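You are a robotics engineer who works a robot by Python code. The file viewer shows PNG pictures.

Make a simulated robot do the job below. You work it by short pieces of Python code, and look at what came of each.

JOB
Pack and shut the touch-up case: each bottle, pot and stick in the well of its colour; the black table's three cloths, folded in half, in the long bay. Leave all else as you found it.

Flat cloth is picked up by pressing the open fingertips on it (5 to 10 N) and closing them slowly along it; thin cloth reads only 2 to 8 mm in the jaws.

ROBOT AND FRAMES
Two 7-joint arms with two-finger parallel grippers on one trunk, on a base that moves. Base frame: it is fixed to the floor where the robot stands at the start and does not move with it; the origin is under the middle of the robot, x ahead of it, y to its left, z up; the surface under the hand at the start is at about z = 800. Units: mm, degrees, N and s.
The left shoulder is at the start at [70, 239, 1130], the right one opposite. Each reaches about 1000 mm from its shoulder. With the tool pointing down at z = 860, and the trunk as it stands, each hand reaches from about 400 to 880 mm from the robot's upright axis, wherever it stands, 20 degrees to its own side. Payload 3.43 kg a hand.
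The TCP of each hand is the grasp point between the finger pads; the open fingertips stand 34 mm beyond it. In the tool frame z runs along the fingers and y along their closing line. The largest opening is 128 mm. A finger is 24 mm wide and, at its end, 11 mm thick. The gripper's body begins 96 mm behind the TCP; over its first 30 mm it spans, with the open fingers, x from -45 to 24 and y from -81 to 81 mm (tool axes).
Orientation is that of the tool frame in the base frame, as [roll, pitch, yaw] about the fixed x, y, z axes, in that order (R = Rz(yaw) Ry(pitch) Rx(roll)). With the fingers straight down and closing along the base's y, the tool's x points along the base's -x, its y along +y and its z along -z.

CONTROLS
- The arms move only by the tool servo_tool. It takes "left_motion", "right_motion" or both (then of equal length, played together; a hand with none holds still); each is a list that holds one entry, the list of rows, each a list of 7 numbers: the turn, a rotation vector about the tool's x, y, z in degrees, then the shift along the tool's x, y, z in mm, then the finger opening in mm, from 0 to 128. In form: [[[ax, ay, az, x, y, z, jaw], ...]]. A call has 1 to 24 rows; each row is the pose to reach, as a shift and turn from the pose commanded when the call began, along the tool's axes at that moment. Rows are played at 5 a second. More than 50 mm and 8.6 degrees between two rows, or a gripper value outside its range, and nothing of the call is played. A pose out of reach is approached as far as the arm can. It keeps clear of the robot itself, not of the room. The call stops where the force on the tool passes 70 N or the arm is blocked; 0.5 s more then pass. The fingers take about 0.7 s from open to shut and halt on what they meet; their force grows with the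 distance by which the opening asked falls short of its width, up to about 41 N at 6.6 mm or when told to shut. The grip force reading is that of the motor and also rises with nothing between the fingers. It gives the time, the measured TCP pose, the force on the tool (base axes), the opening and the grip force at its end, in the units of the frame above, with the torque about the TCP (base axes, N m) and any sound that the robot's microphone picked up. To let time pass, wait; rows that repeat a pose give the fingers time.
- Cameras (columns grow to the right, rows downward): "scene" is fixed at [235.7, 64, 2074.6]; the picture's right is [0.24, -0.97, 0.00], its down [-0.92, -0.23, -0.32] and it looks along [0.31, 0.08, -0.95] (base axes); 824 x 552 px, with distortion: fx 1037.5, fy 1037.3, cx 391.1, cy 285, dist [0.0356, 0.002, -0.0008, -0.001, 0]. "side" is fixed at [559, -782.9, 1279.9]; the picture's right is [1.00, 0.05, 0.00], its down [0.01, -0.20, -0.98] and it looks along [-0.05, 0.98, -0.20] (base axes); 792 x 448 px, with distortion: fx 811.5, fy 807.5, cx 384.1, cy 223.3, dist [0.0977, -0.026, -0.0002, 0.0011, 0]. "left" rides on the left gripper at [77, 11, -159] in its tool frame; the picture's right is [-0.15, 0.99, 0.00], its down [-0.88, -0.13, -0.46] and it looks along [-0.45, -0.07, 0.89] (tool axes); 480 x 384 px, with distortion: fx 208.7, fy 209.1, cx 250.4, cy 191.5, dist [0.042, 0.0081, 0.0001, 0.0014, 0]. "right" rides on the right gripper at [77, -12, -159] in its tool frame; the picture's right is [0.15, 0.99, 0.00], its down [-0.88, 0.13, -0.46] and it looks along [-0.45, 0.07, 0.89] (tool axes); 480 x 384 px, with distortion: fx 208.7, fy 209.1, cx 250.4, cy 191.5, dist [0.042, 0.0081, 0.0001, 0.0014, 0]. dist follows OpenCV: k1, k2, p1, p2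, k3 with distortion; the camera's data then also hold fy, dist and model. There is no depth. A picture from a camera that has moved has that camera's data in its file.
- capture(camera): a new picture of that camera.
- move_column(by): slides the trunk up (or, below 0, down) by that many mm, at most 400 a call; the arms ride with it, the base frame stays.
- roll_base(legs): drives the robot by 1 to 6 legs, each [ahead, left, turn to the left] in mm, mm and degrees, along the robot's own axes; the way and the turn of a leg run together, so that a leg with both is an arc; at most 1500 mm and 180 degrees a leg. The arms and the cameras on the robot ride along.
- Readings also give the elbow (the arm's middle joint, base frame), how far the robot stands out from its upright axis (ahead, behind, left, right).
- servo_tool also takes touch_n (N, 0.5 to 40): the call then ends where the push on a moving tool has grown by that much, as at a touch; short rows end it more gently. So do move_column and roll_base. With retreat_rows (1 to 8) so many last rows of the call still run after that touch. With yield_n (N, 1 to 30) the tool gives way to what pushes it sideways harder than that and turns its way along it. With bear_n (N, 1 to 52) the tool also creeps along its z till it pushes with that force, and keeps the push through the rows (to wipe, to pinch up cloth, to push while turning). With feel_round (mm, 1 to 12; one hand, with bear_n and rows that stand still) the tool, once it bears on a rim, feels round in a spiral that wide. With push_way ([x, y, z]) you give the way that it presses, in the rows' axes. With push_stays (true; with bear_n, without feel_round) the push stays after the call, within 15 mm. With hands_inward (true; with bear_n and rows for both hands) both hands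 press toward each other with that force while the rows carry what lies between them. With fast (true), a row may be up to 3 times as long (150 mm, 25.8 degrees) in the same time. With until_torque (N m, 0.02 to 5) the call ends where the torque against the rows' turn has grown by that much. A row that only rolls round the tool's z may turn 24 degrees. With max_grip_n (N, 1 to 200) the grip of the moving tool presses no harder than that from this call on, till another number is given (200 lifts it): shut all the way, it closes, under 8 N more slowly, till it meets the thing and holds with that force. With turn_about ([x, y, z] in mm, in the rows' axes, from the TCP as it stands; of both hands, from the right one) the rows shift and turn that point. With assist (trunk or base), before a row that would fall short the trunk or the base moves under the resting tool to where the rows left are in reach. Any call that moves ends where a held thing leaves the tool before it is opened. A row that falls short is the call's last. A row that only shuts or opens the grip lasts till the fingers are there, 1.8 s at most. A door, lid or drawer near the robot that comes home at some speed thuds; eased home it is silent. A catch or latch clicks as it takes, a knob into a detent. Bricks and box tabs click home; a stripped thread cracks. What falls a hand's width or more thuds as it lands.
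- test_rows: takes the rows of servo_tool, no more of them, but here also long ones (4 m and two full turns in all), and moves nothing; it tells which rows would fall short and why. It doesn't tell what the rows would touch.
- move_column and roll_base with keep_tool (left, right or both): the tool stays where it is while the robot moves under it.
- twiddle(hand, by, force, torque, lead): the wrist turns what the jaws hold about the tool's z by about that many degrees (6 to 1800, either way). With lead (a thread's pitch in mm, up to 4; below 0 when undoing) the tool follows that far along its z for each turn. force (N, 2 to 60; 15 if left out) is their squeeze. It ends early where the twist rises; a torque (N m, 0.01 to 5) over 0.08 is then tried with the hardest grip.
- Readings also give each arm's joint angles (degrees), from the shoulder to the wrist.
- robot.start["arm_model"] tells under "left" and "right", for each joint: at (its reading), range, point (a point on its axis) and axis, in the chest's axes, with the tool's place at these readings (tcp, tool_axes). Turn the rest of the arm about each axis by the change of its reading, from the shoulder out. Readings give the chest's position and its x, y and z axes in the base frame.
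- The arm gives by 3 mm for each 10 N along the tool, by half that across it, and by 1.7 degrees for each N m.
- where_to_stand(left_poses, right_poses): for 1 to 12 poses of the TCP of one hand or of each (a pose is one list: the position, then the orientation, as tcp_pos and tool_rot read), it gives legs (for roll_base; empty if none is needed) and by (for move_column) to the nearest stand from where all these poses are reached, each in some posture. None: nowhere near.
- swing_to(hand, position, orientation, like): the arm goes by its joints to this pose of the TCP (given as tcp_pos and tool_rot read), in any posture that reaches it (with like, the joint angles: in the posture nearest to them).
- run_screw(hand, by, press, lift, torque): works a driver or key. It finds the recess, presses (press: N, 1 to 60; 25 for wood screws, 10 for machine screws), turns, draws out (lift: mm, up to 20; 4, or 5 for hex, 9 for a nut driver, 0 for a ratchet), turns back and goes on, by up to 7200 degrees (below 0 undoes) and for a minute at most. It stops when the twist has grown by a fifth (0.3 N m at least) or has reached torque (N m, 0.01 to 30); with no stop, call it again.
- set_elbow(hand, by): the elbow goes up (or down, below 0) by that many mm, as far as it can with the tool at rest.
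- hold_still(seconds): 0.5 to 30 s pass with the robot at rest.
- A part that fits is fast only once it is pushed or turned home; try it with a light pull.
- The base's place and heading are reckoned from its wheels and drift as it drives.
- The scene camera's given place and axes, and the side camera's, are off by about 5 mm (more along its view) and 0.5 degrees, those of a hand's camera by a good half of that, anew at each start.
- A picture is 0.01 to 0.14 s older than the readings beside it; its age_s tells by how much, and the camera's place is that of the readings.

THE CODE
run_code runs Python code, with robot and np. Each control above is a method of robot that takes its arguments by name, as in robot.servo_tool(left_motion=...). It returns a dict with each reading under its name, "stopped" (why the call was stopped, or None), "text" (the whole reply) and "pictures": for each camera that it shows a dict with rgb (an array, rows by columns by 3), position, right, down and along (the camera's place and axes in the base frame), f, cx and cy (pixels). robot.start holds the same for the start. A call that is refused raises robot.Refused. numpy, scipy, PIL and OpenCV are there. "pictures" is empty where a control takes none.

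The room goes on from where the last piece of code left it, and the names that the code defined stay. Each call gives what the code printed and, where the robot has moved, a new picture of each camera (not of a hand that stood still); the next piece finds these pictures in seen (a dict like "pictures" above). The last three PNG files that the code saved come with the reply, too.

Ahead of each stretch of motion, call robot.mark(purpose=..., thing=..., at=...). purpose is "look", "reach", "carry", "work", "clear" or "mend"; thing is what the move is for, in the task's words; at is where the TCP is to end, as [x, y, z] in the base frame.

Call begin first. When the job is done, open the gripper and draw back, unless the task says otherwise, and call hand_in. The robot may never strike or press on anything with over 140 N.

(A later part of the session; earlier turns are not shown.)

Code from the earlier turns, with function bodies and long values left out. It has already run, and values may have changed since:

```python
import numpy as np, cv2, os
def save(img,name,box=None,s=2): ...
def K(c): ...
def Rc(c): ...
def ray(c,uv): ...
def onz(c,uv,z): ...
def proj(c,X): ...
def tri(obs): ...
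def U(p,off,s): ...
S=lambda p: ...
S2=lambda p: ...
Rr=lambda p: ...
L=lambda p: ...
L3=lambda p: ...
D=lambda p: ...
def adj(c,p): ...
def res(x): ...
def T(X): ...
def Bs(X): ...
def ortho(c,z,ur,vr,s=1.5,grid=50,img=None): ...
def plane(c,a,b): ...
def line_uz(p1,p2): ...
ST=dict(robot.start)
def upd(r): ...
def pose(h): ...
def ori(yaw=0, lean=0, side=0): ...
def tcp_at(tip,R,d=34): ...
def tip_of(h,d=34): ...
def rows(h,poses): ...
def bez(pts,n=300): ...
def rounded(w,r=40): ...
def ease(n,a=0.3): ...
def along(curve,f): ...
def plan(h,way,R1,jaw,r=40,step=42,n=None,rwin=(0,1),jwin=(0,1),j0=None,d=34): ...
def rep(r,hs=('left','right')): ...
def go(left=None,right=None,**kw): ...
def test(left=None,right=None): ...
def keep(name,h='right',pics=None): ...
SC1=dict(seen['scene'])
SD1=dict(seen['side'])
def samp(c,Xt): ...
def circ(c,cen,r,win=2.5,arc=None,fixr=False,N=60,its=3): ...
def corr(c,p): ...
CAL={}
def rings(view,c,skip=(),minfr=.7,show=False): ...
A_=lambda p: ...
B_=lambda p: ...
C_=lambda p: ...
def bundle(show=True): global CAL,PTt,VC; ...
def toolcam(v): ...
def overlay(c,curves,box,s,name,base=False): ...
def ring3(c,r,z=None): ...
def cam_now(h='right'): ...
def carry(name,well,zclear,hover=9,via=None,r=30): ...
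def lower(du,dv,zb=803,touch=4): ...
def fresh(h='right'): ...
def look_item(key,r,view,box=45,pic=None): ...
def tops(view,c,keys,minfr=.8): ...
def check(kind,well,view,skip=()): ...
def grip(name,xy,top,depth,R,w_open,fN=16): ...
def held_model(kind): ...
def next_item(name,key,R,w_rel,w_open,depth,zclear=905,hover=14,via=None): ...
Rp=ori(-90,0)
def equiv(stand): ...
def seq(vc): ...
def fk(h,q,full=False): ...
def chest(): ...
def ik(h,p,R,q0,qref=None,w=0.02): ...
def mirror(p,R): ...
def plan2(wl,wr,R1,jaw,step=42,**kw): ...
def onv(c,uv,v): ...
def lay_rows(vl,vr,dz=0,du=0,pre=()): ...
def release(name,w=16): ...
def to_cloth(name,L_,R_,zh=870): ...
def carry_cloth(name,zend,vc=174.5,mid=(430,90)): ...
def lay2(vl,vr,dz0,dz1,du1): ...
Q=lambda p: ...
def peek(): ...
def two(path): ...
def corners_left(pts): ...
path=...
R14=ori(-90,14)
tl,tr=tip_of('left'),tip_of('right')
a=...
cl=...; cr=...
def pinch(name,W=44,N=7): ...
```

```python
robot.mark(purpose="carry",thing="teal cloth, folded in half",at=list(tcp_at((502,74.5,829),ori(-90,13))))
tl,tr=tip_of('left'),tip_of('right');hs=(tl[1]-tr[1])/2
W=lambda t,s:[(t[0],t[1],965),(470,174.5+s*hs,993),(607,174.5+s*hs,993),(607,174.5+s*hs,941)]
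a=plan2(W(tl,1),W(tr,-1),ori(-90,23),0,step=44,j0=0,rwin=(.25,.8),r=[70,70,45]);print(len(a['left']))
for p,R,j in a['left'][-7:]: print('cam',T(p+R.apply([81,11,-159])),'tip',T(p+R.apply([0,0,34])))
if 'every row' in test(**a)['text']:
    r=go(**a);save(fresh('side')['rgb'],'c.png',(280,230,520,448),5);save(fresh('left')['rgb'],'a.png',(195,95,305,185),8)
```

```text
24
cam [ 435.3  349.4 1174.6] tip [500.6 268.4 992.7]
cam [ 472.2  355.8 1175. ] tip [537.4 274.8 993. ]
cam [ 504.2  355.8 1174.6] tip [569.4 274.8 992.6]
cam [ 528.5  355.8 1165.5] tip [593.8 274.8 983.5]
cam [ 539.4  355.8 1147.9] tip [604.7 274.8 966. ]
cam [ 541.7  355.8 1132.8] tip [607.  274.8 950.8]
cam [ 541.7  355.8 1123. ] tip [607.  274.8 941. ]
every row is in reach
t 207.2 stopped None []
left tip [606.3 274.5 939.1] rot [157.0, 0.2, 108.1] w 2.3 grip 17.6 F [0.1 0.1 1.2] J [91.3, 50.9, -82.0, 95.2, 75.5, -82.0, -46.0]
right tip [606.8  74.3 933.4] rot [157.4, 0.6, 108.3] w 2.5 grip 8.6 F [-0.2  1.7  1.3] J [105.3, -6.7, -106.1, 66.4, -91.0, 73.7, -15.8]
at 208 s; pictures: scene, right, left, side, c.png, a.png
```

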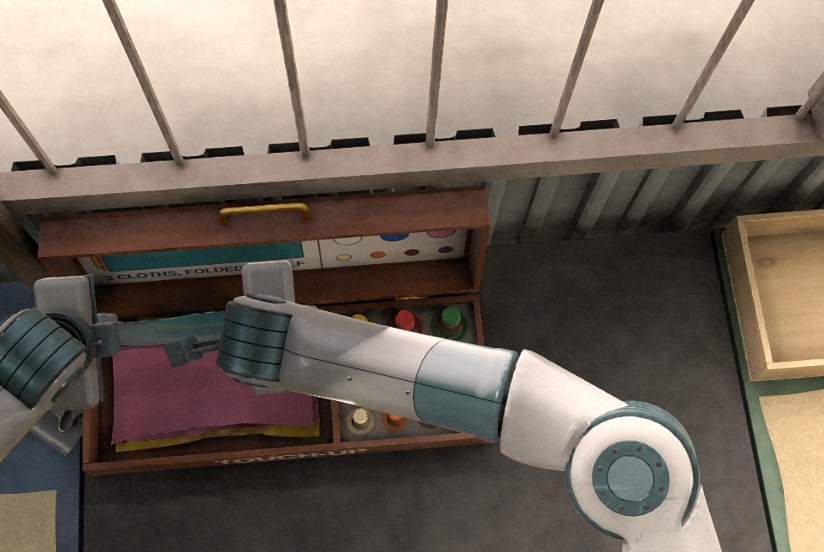

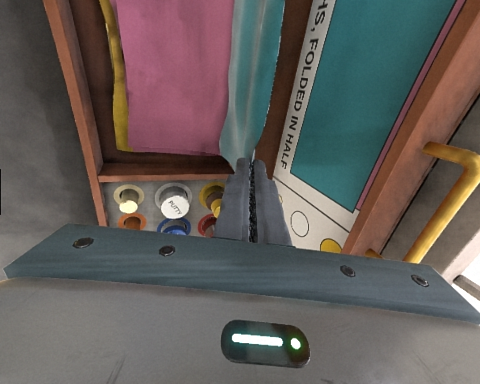

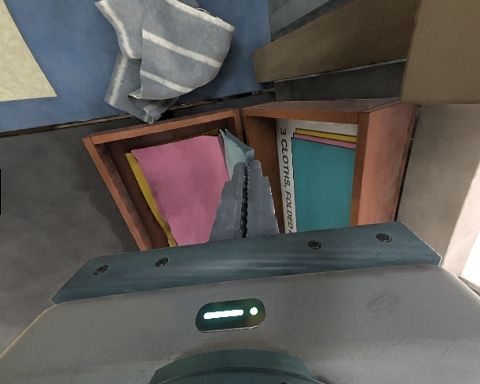

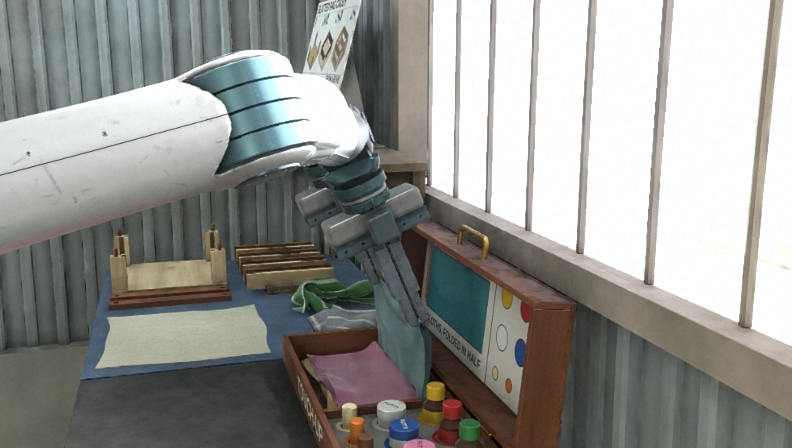

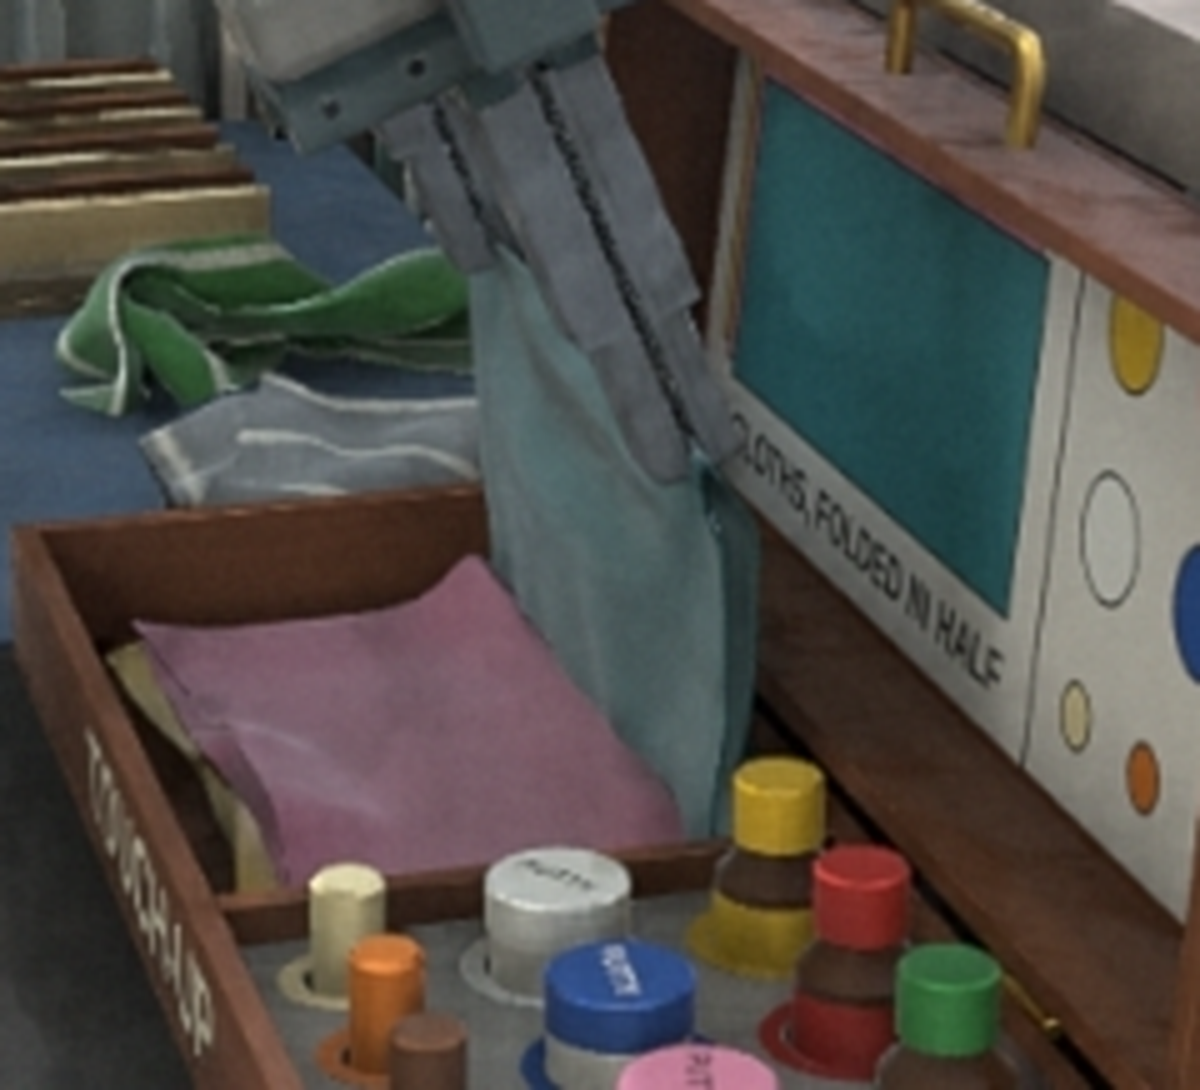

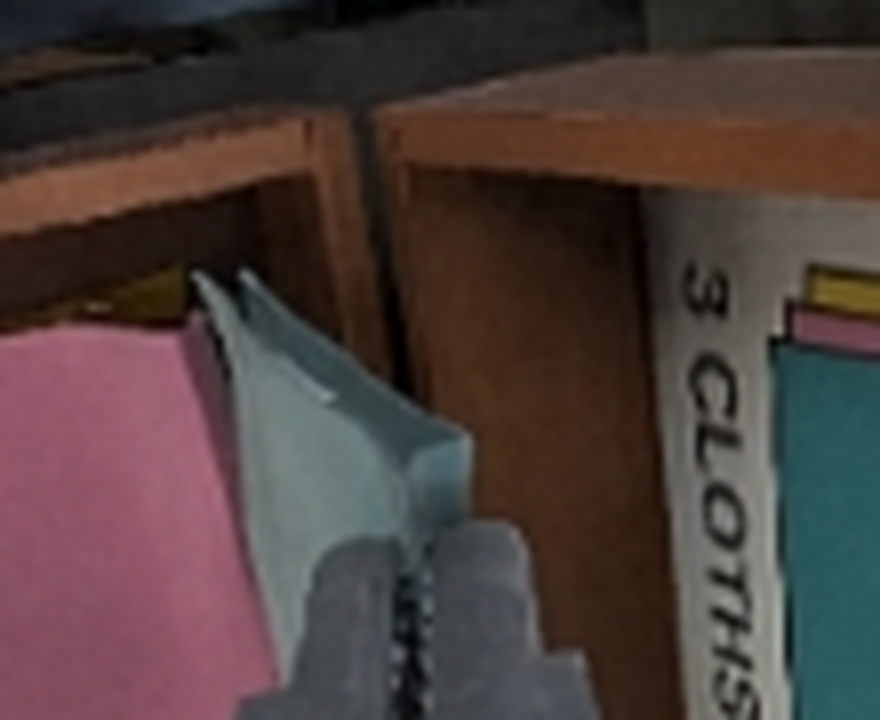

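```python
r=go(**lay2(274.8,74.4,12,15,0))
cl=corr(fresh('left'),CAL['left']);cr=corr(fresh('right'),CAL['right'])
ortho(cl,822,(460,640),(150,340),5,grid=25).save('a.png')
ortho(cr,820,(460,640),(20,220),5,grid=25).save('b.png')
```

```text
t 210.2 stopped None []
left tip [501.3 274.6 828.7] rot [167.0, -0.3, 108.6] w 2.3 grip 17.8 F [0.1 0.2 1.2] J [83.0, 57.0, -85.9, 108.3, 75.1, -81.5, -37.9]
right tip [500.4  74.4 828.5] rot [167.0, -0.1, 108.4] w 2.5 grip 7.7 F [0.1 0.6 0.7] J [99.7, -4.4, -109.1, 81.8, -91.0, 70.7, -2.8]
at 210 s; pictures: scene, right, left, side, a.png, b.png
```

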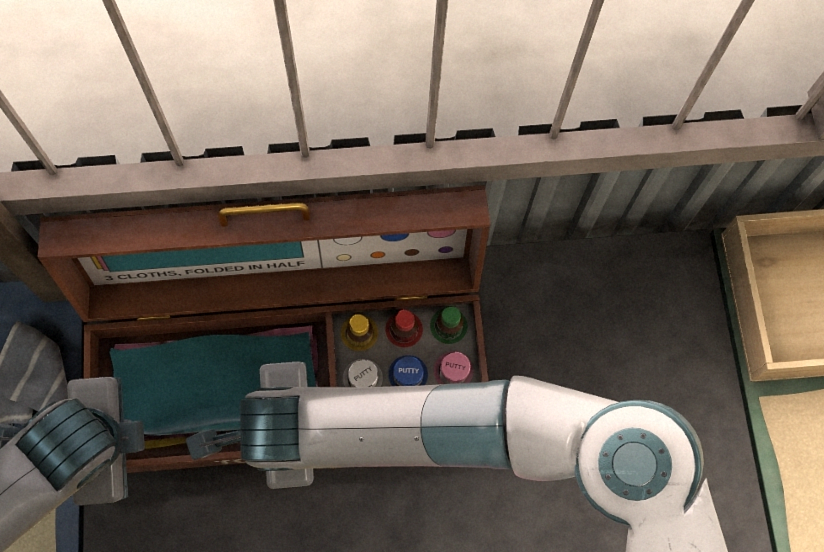

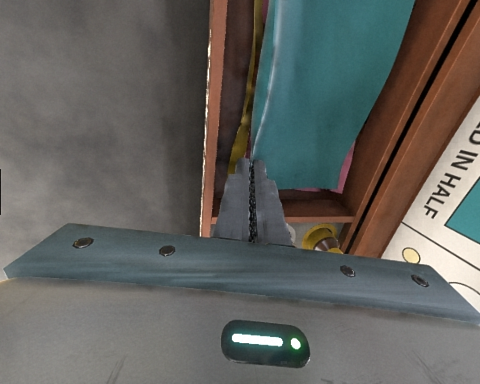

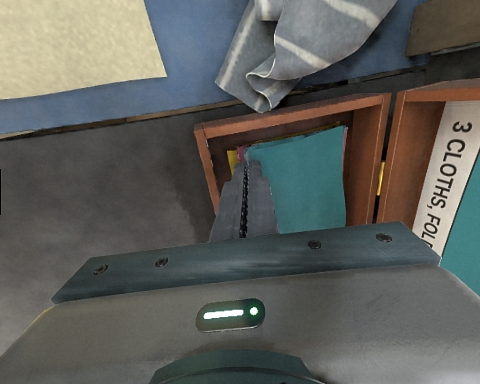

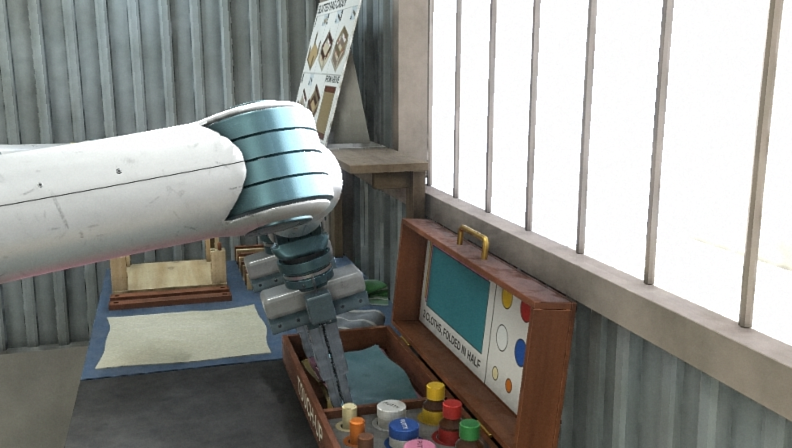

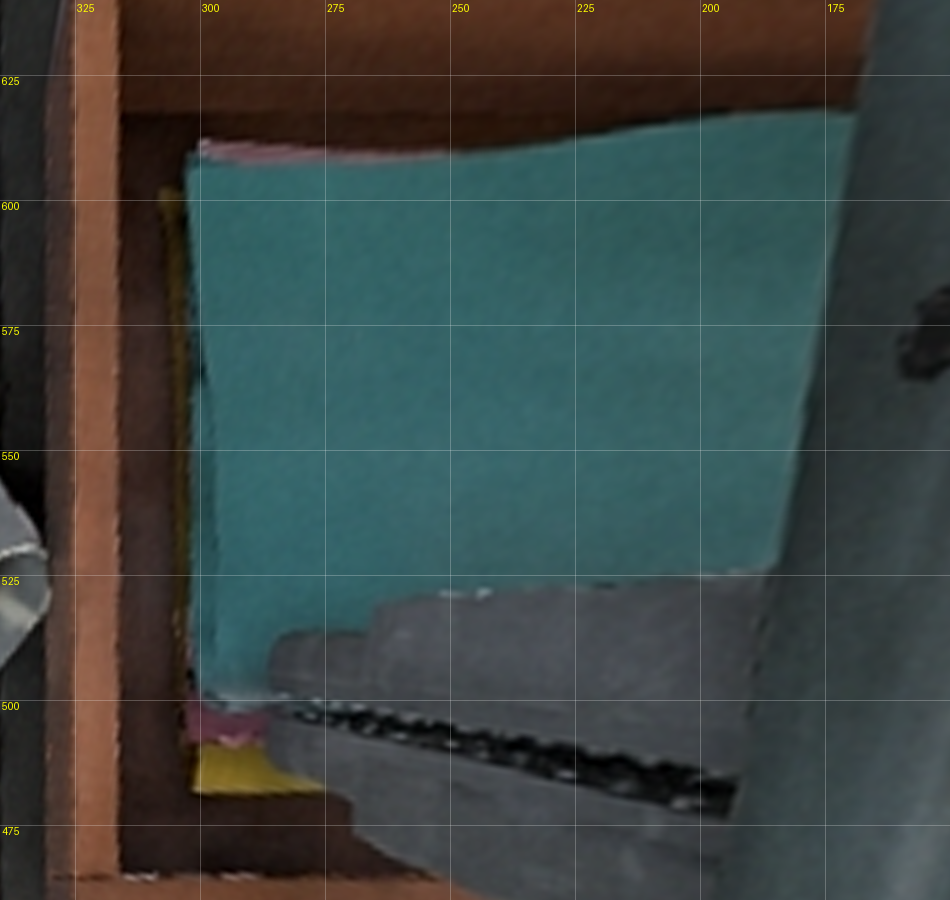

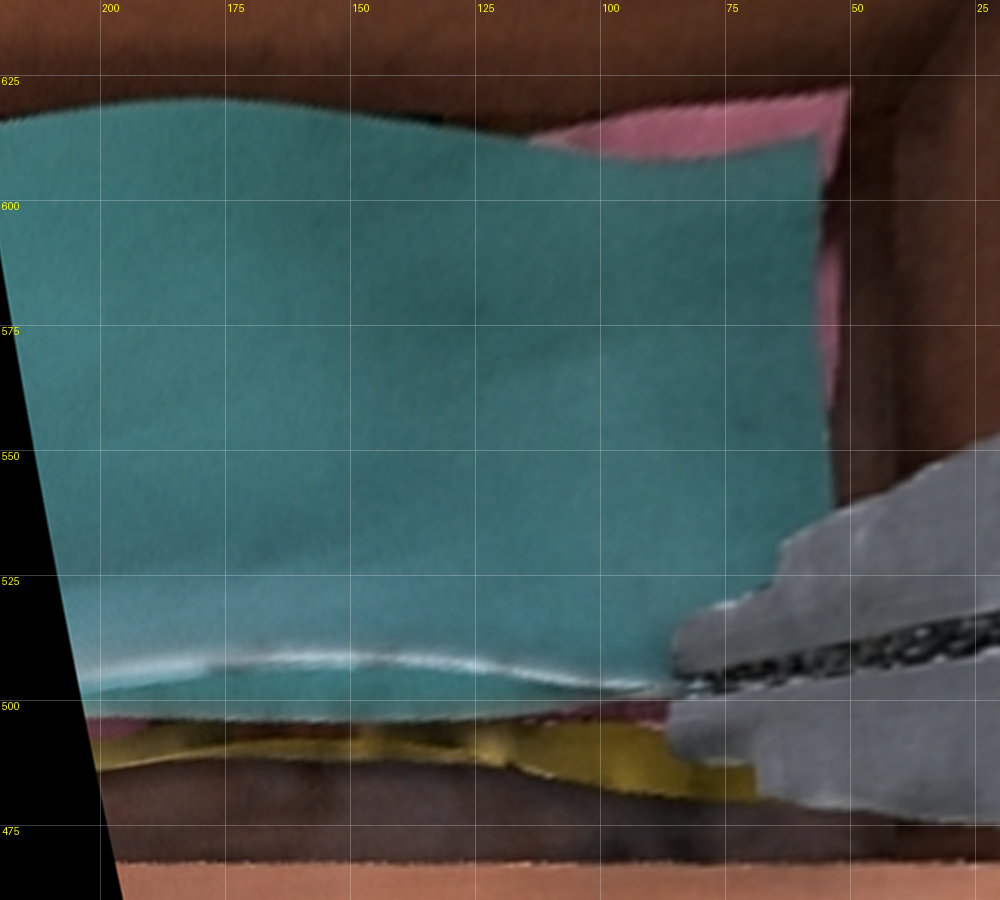

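```python
sc=corr(SC1,CAL['scene']);cs=corr(SD1,CAL['side'])
save(SC1['rgb'],'a.png',(205,190,325,240),12)
save(SD1['rgb'],'b.png',(445,210,505,275),14)
save(seen['side']['rgb'],'c.png',(380,300,560,448),7)
```

```text
at 210 s; pictures: a.png, b.png, c.png
```

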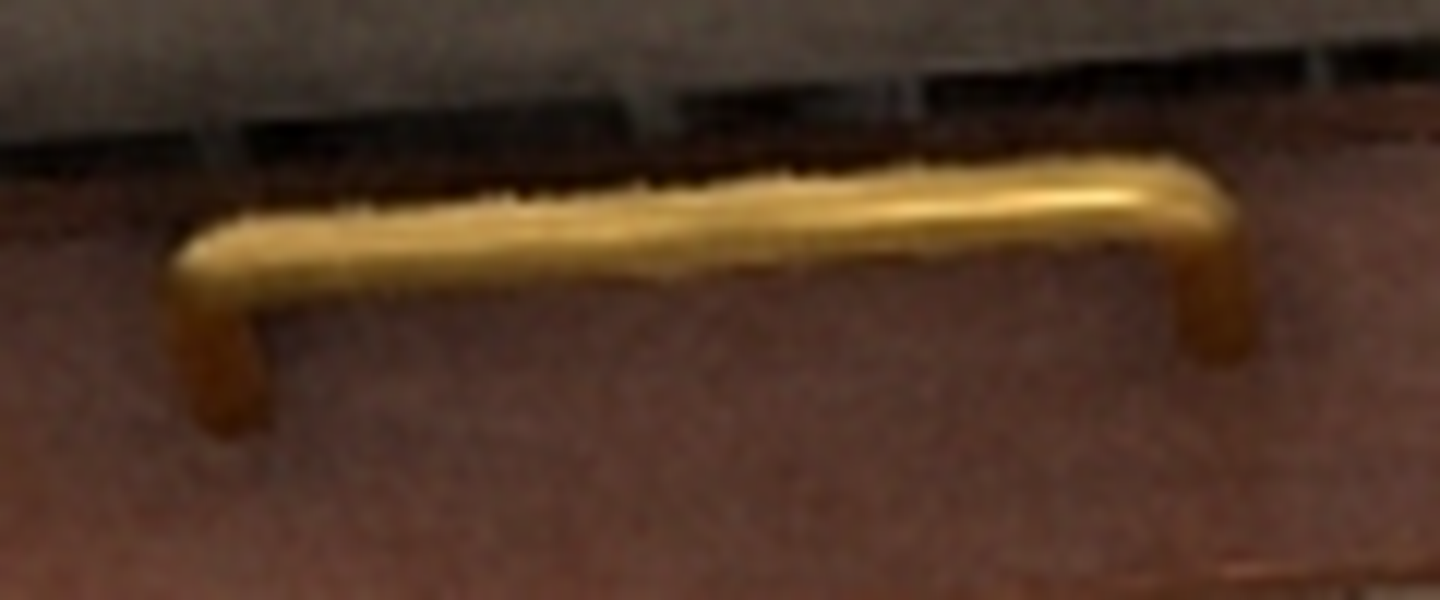

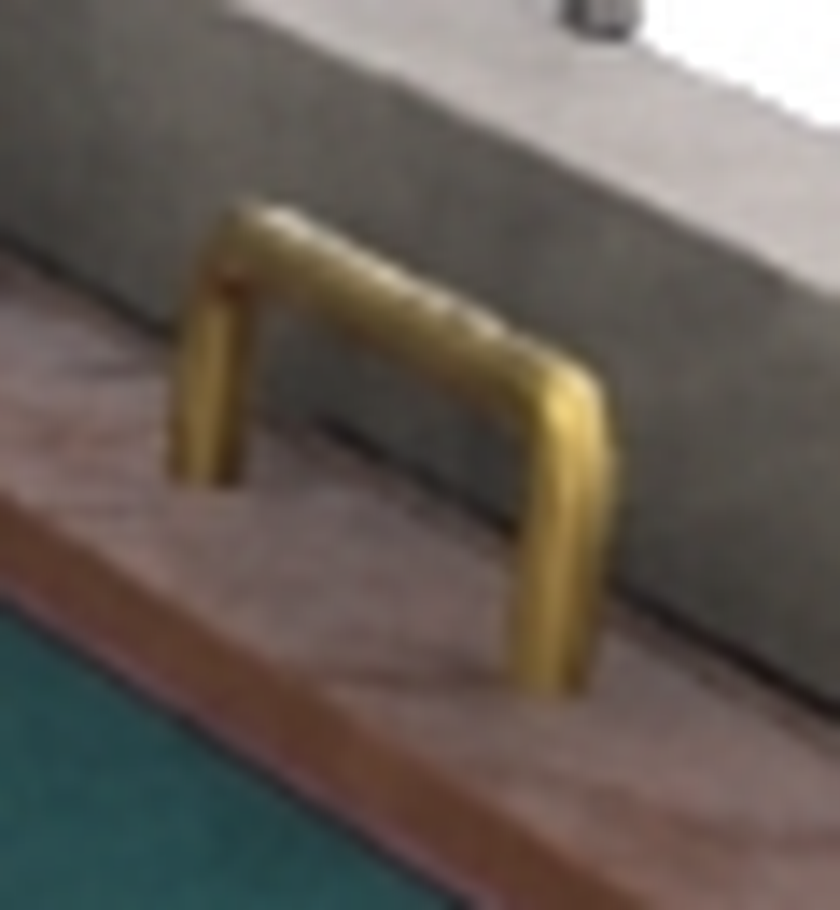

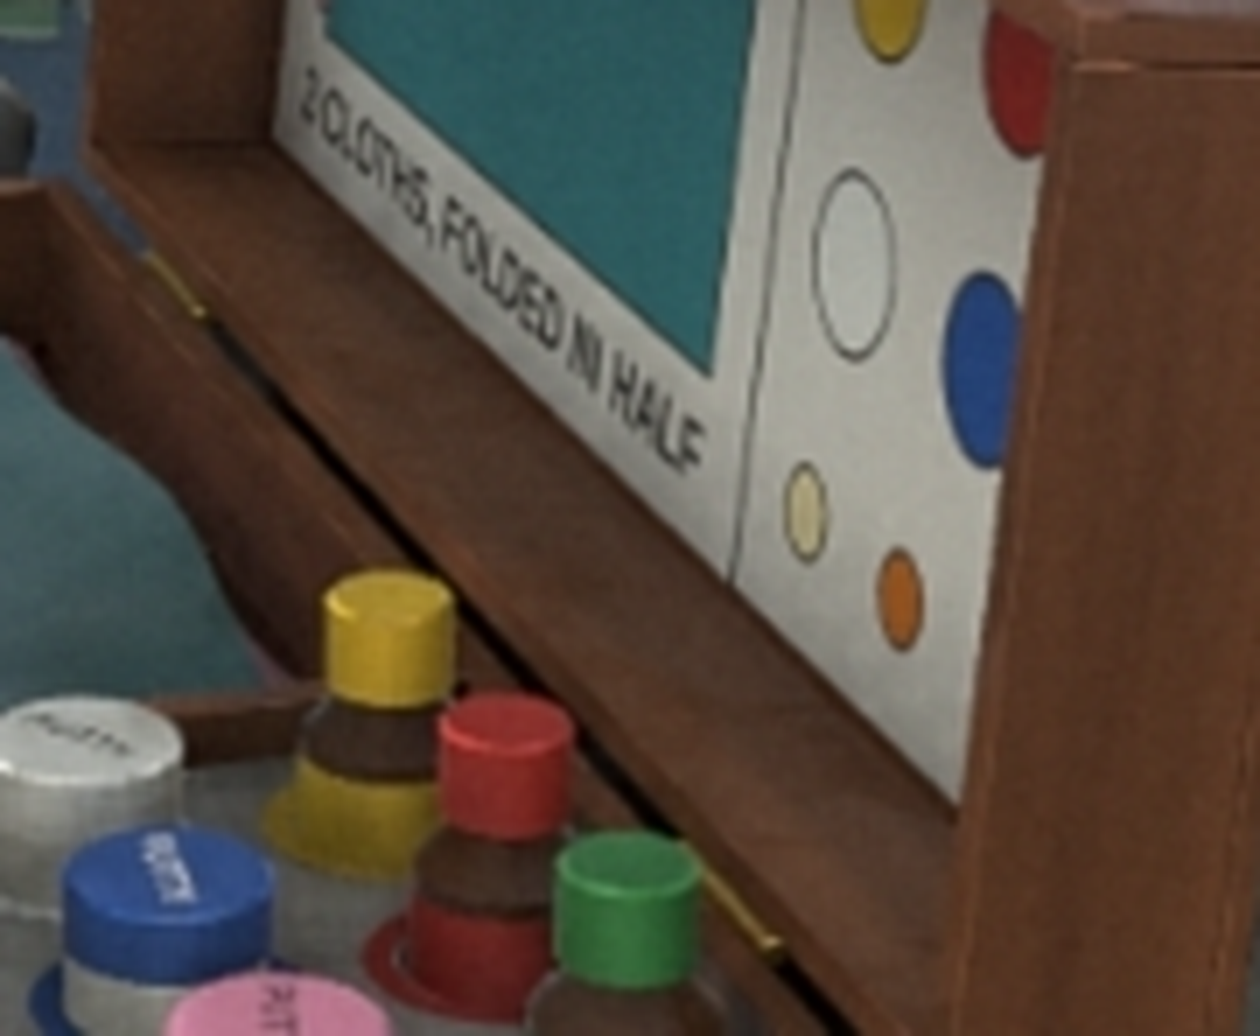

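```python
A1=lambda p:U(p,(205,190),12);B1=lambda p:U(p,(445,210),14)
print('bar u,z',line_uz(plane(sc,A1((300,255)),A1((1100,194))),plane(cs,B1((275,250)),B1((530,385)))))
print('feet',T(tri([(sc,A1((232,402))),(cs,B1((205,478)))])[0]),T(tri([(sc,A1((1220,330))),(cs,B1((550,682)))])[0]))
print('hinge',T(tri([(sc,S2((822,598))),(cs,D((1272,745)))])[0]),T(tri([(sc,S2((308,635))),(cs,D((1036,483)))])[0]))
print('rim',T(tri([(sc,S2((77,512))),(cs,D((1030,117)))])[0]))
print('bars',line_uz(plane(sc,S2((107,345)),S2((1355,257))),plane(cs,D((1285,92)),D((1560,217)))))
HG=np.array([637.5,845.5]);BAR=np.array([685.5,1049.5])
def lidpose(th,lam,v=85,e=12):
    d=BAR-HG;c,s=np.cos(np.radians(th)),np.sin(np.radians(th));b=HG+[d[0]*c-d[1]*s,d[0]*s+d[1]*c]
    R=ori(-90,lam);return tcp_at((b[0],v,b[1]),R,34-e),R
ps=[lidpose(0,22,e=-30)+(32,)]+[lidpose(t,22+36*t/96.5)+(13,) for t in np.linspace(0,96.5,9)]
test(right=ps)
```

```text
bar u,z [ 682.9 1051.1]
feet [ 679.7  127.9 1025. ] [ 679.9   38.  1025.2]
hinge [635.3 -77.4 846.5] [635.3 241.9 846. ]
rim [ 657.   327.2 1024.8]
bars [ 735.2 1064.4]
right hand would fall short: row 2 (row 2: joint 2 at its end (1 is at the shoulder); short by 21.0 mm and 0.0 degrees; another posture of the arm reaches the last pose; with assist the robot looks for a place from which the rows are in reach)
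at 210 s; pictures: scene, side
```

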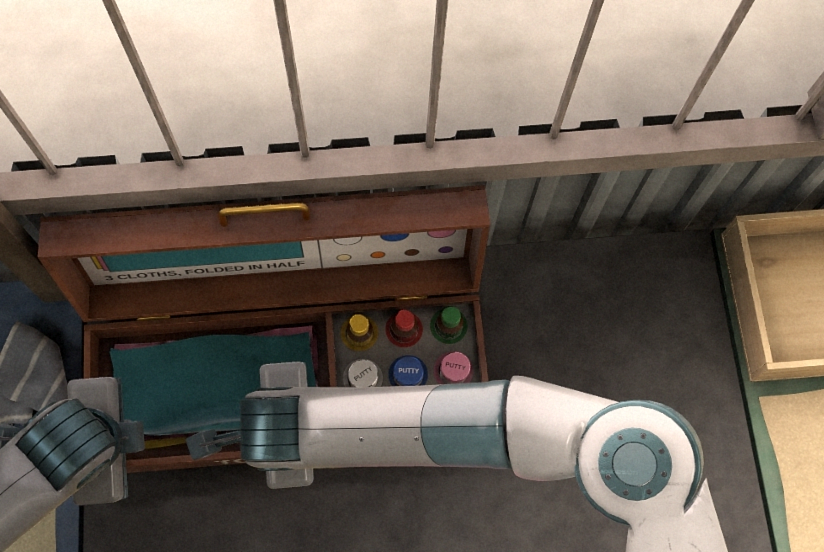

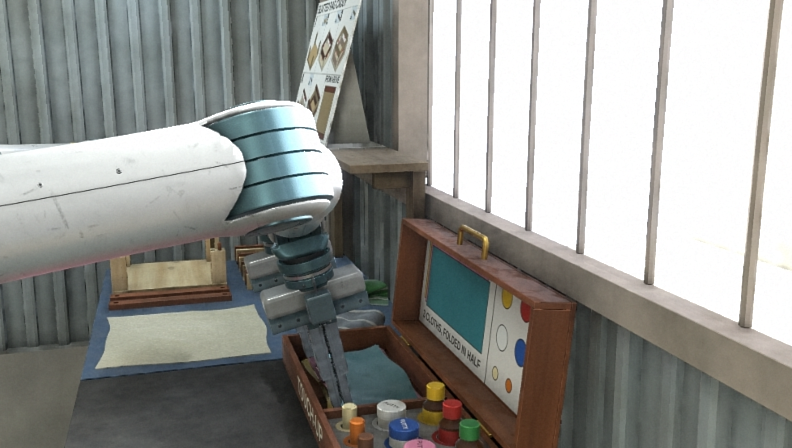

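```python
HG=np.array([636.8,845.3]);BAR=np.array([684.4,1050.3])
for h,l0,l1,v in(('left',22,58,92),('left',22,52,92),('right',30,58,70),('right',34,58,70)):
    print(h,l0,l1)
    ps=[lidpose(0,l0,v,e=-30)+(30,)]+[lidpose(t,l0+(l1-l0)*t/97,v)+(13,) for t in np.linspace(0,97,9)]
    test(**{h:ps})
    q=np.array(ST[h+'_joint angles'])
    for p,R,j in ps[1::2]:
        q,e=ik(h,p,R,q);print('   ',q.round(),round(e,1))
```

```text
left 22 58
left hand would fall short: row 5, 6, 7, 8, 9, 10 (row 5: the arm would meet the other arm; short by 43.0 mm and 4.0 degrees; the last pose is in reach with the trunk moved by 50.0 mm; with assist the robot looks for a place from which the rows are in reach)
    [100.  23. -82.  69.  79. -89. -45.] 0.0
    [ 99.  34. -81. 100.  72. -90. -25.] 0.0
    [ 95.  40. -82. 124.  60. -92.  -8.] 0.0
    [ 86.  41. -88. 141.  39. -99.   5.] 0.0
    [  77.   39. -104.  144.   10. -102.   13.] 5.3
left 22 52
left hand would fall short: row 5, 6, 7, 8, 9, 10 (row 5: the arm would meet the other arm; short by 40.0 mm and 3.0 degrees; the last pose is in reach with the trunk moved by 50.0 mm; with assist the robot looks for a place from which the rows are in reach)
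    [100.  23. -82.  69.  79. -89. -45.] 0.0
    [ 99.  33. -81.  99.  73. -90. -26.] 0.0
    [ 96.  40. -82. 122.  64. -92. -10.] 0.0
    [ 88.  41. -86. 139.  46. -97.   3.] 0.0
    [  76.   41.  -97.  144.   19. -100.    9.] 0.2
right 30 58
every row is in reach
    [ 109.  -12. -104.   44.  -89.   74.  -32.] 0.0
    [ 115.   -4. -106.   78.  -99.   73.   -5.] 0.0
    [ 117.   -4. -107.   99. -110.   78.   18.] 0.0
    [ 113.   -9. -112.  111. -122.   86.   37.] 0.0
    [ 104.  -16. -122.  114. -134.   94.   51.] 0.0
right 34 58
every row is in reach
    [ 110.  -10. -106.   51.  -93.   71.  -26.] 0.0
    [ 116.   -4. -107.   81. -102.   72.   -1.] 0.0
    [ 117.   -4. -109.  100. -112.   77.   20.] 0.0
    [ 113.   -9. -113.  112. -123.   85.   38.] 0.0
    [ 105.  -16. -123.  114. -134.   93.   51.] 0.0
at 210 s; pictures: scene, side
```

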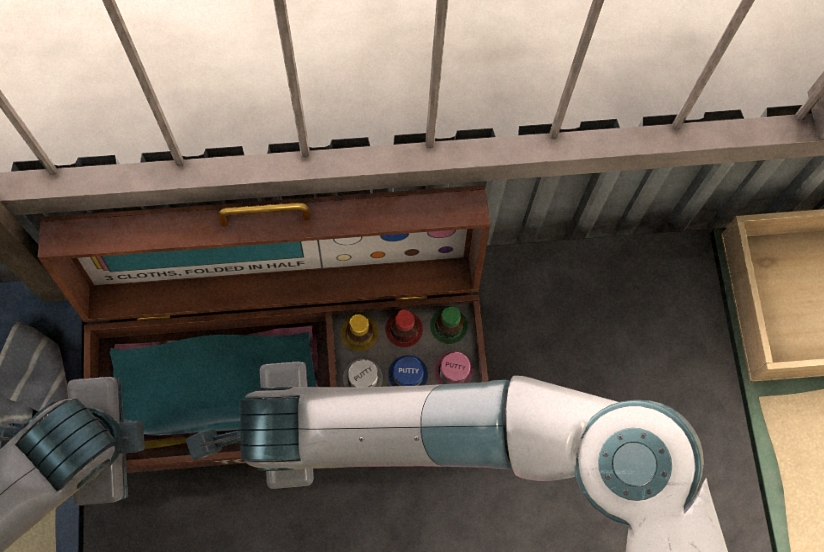

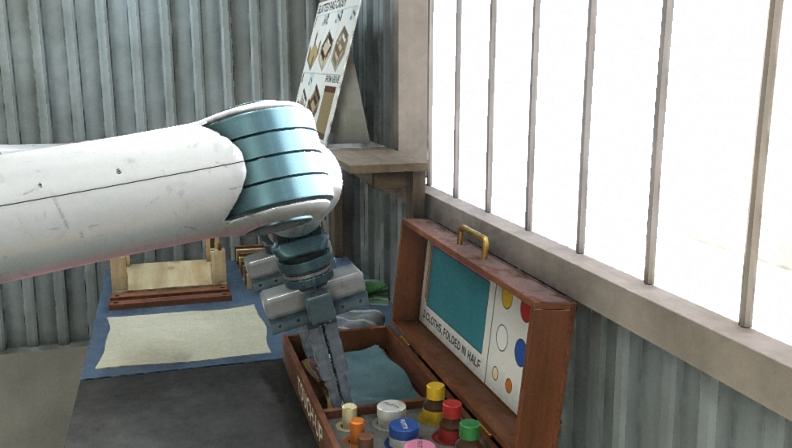

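```python
release('teal cloth',16)
pp,R30=lidpose(0,30,70,e=-22);tip=T(pp+R30.apply([0,0,34]));print(tip)
robot.mark(purpose="reach",thing="handle of the case's lid",at=list(lidpose(0,30,70,e=11)[0]))
tl,tr=tip_of('left'),tip_of('right')
pr=plan('right',[(tr[0]-3,tr[1],900),(560,70,1060),(tip[0]-22,70,tip[2]+25),tip],R30,26,j0=16,r=[40,70,20],rwin=(.12,.7),jwin=(.2,.8),step=38)
pl=plan('left',[(tl[0]-3,tl[1],905),(345,335,960)],Rp,40,j0=16,r=40,n=len(pr),rwin=(.3,1),jwin=(.3,1))
for p,R,j in pr: print(T(p+R.apply([0,0,34])),end=' ')
if 'every row' in test(left=pl,right=pr)['text']:
    go(left=pl,right=pr)
    sc=corr(fresh('scene'),CAL['scene']);ortho(sc,825,(440,660),(-180,350),3,grid=25).save('a.png')
    cr=corr(fresh('right'),CAL['right']);cs=corr(fresh('side'),CAL['side'])
    bar=[[(BAR[0],v,BAR[1]) for v in np.linspace(45,127,5)]]
    overlay(cr,bar,(160,60,340,250),5,'b.png');save(cs['rgb'],'c.png',(270,150,560,448),4)
```

```text
t 210.7 stopped None []
left tip [501.1 274.6 829.3] rot [167.0, -0.2, 108.6] w 16.3 grip 0.1 F [0.1 0.2 0.9] J [83.0, 57.0, -85.9, 108.2, 75.2, -81.5, -38.0]
right tip [500.4  74.3 828.4] rot [167.0, 0.0, 108.4] w 16.6 grip 0.0 F [-0.2  0.5  1.1] J [99.6, -4.5, -109.1, 81.7, -90.9, 70.8, -2.9]
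[ 673.4   70.  1069.4]
[500.   74.3 838. ] [499.3  74.3 855.9] [499.4  74.3 881.8] [504.9  73.8 915.4] [517.2  73.  950.7] [530.8  72.  985.5] [ 545.9   71.1 1019.7] [ 567.1   70.4 1050.3] [ 596.5   70.  1073.1] [ 628.2   70.  1085.6] [ 653.3   70.  1087.8] [ 667.    70.  1076.6] [ 673.4   70.  1069.4] every row is in reach
t 213.9 stopped None []
left tip [344.4 335.3 959.8] rot [179.9, 0.1, 108.2] w 39.3 grip 0.0 F [0.3 0.3 0.2] J [97.0, 71.1, -80.6, 120.5, 100.0, -102.4, -39.7]
right tip [ 673.2   69.9 1070.1] rot [150.1, 0.0, 108.2] w 26.5 grip 0.1 F [-1.7  1.6  1.2] J [112.0, -10.1, -102.1, 49.2, -89.1, 76.8, -29.6]
at 214 s; pictures: scene, right, left, side, a.png, b.png, c.png
```

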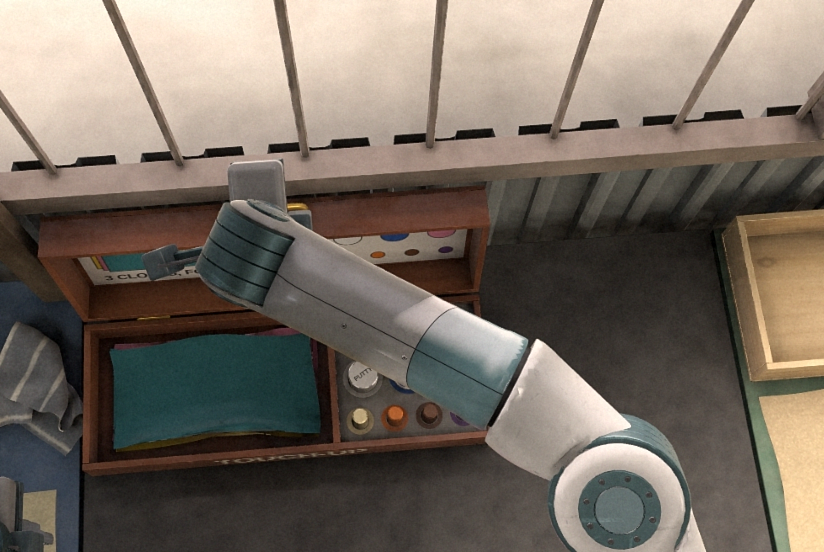

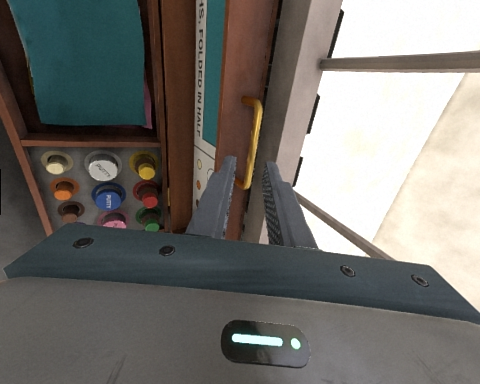

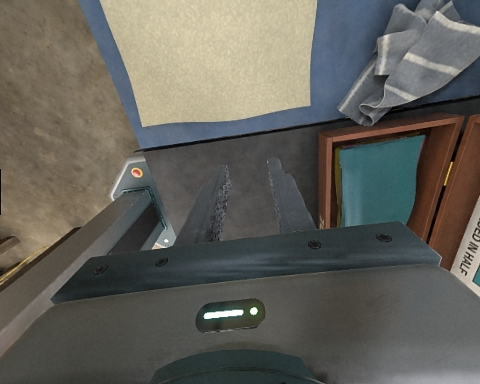

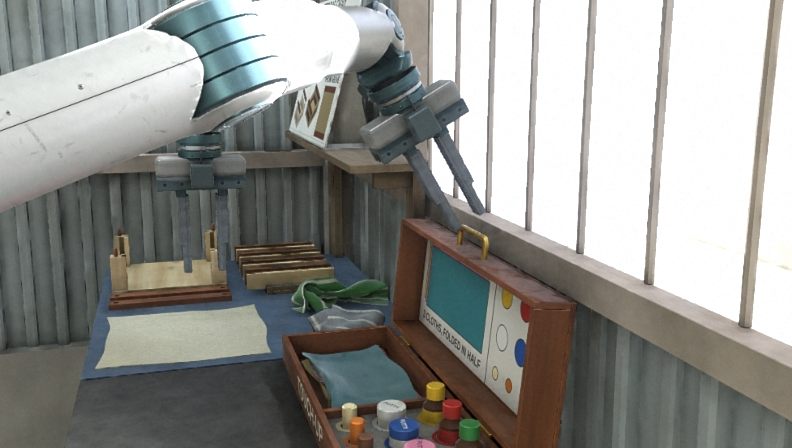

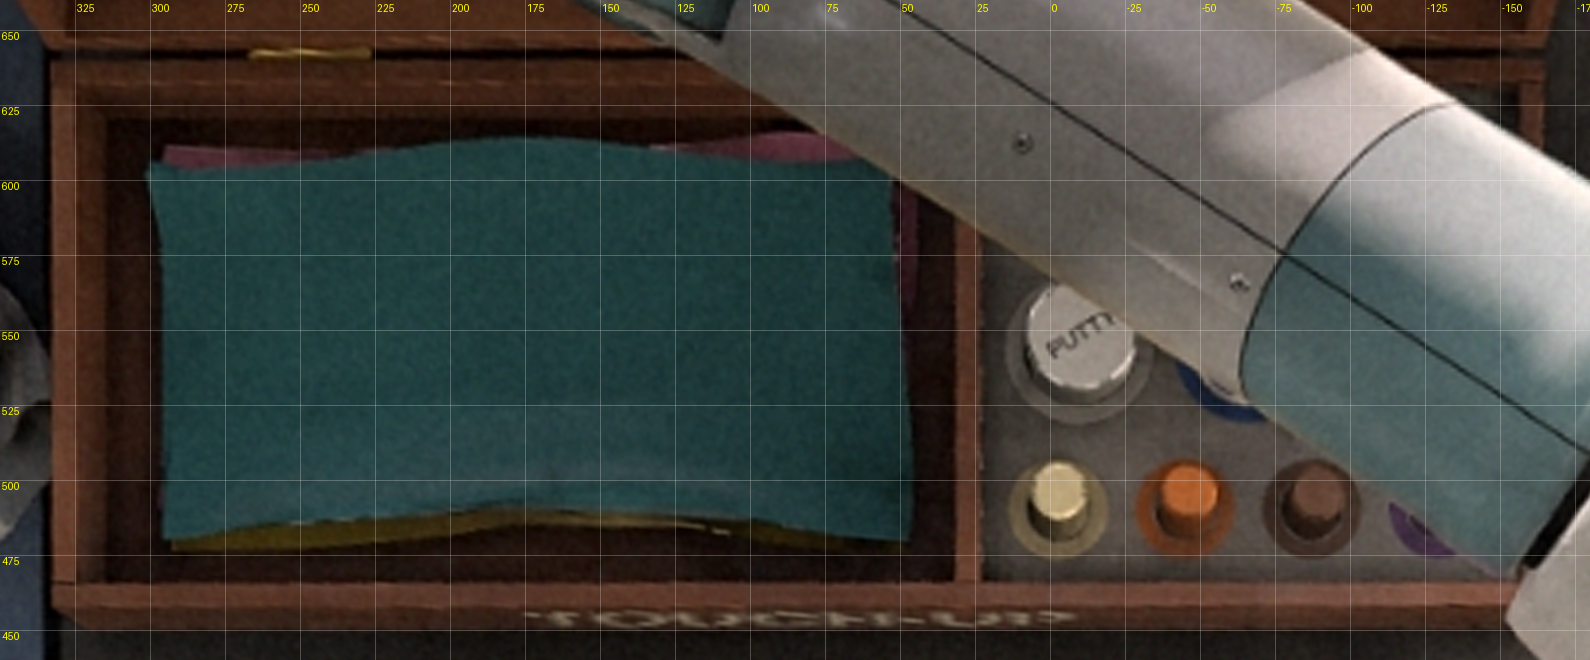

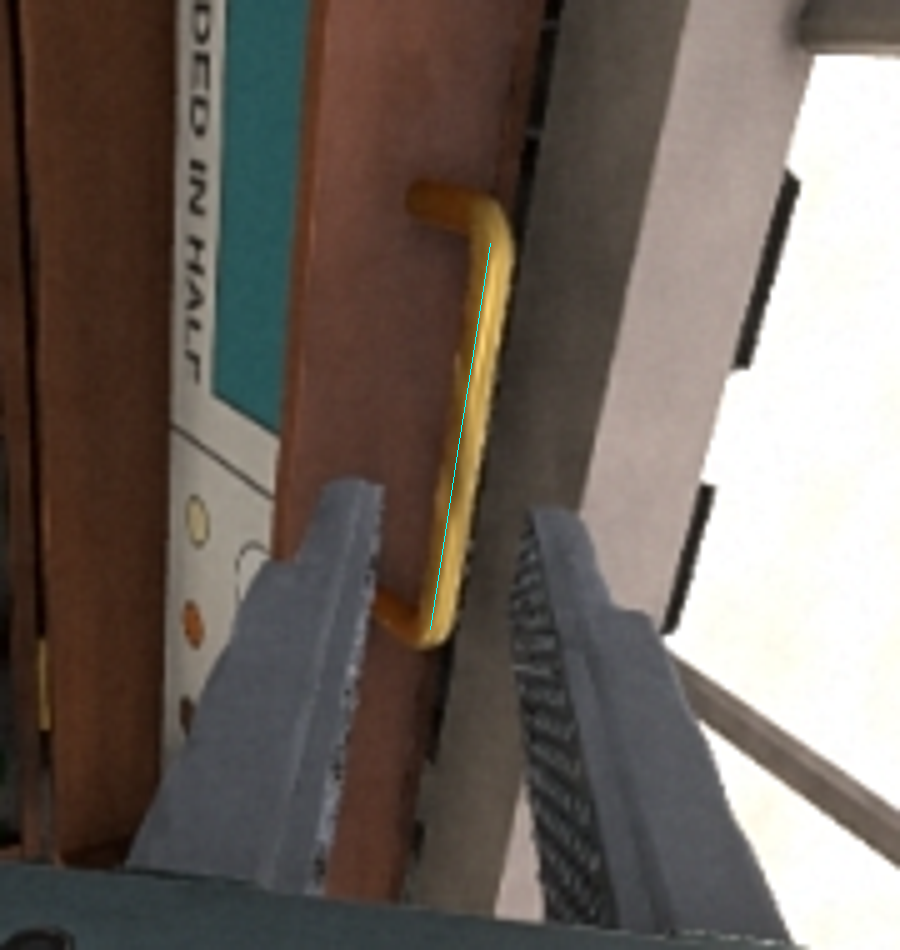

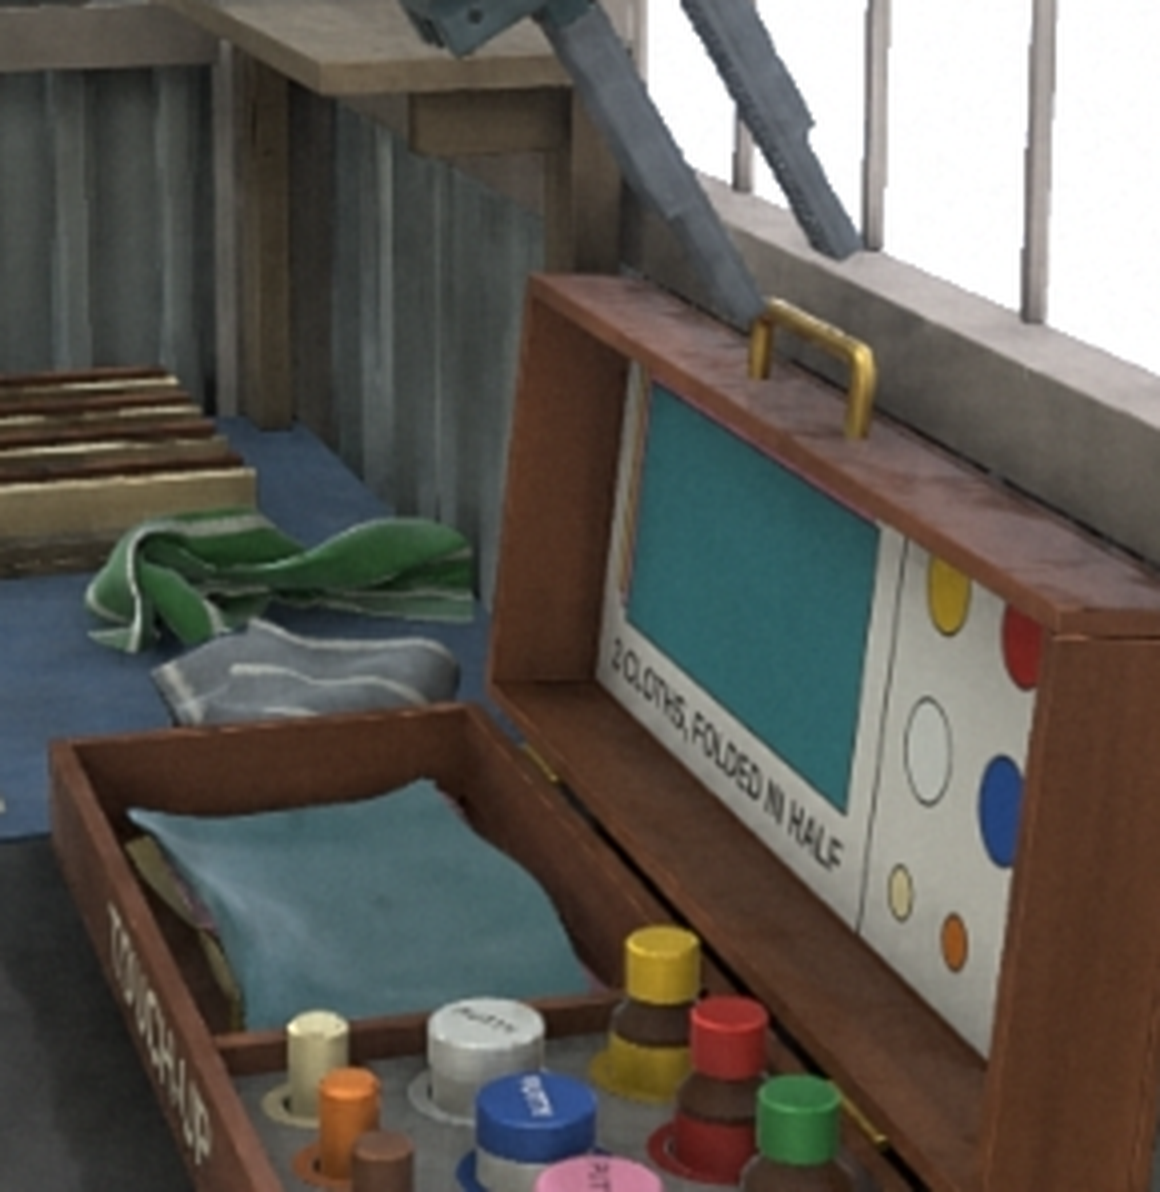

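```python
lam=lambda t:30+28*t/97
go(right=[lidpose(0,30,70,e=e)+(j,) for e,j in((-13,26),(-3,24),(6,20),(12,13))])
robot.mark(purpose="work",thing="shut the case's lid",at=list(lidpose(97,58,70)[0]))
ths=ease(18,.25)*88
r=go(right=[lidpose(t,lam(t),70,e=12)+(13,) for t in ths]);print(r['text'])
```

```text
t 215.1 stopped None []
right tip [ 691.    69.8 1039.7] rot [149.9, 0.2, 108.2] w 13.1 grip 0.1 F [-1.   1.6  1.1] J [109.0, -11.3, -103.3, 45.9, -90.5, 74.5, -31.1]
t 219.1 stopped None []
right tip [443.   70.1 892.3] rot [124.6, -0.3, 108.6] w 13.1 grip 1.9 F [-3.6  3.7 -0.3] J [109.2, -13.4, -118.3, 115.2, -129.6, 90.4, 47.7]
t: 219.1
left_tcp_pos: [222.4, 426.9, 993.4]
left_tool_rot: [-180.0, 0.1, 108.2]
left_wrist_force: [-0.3, 0.5, 0.2]
left_ft_torque: [-0.07, -0.04, 0.01]
left_width: 39.3
left_finger_force: 0.0
left_joint angles: [96.9, 70.9, -80.6, 120.2, 100.0, -102.5, -39.7]
left_elbow: [-75.0, 570.0, 1154.0]
right_tcp_pos: [372.1, 196.6, 911.6]
right_tool_rot: [124.6, -0.3, 108.6]
right_wrist_force: [-4.6, 2.4, -0.3]
right_ft_torque: [-0.22, -0.1, -0.36]
right_width: 13.1
right_finger_force: 1.9
right_joint angles: [109.2, -13.4, -118.3, 115.2, -129.6, 90.4, 47.7]
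right_elbow: [374.0, -67.0, 1248.0]
right joints allow a turn about the tool's z of: [150.0, -60.0]
trunk travel left (down, up): [-608.0, 332.0]
robot x, y, heading: [-99.9, -110.2, 18.5]
stands out: [580.0, 300.0, 710.0, 310.0]
chest position: [-97.3, -103.0, 1127.3]
chest axes: [[0.9483, 0.3173, -0.0036], [-0.3173, 0.9483, -0.0026], [0.0026, 0.0036, 1.0]]
at 219 s; pictures: scene, right, side
```

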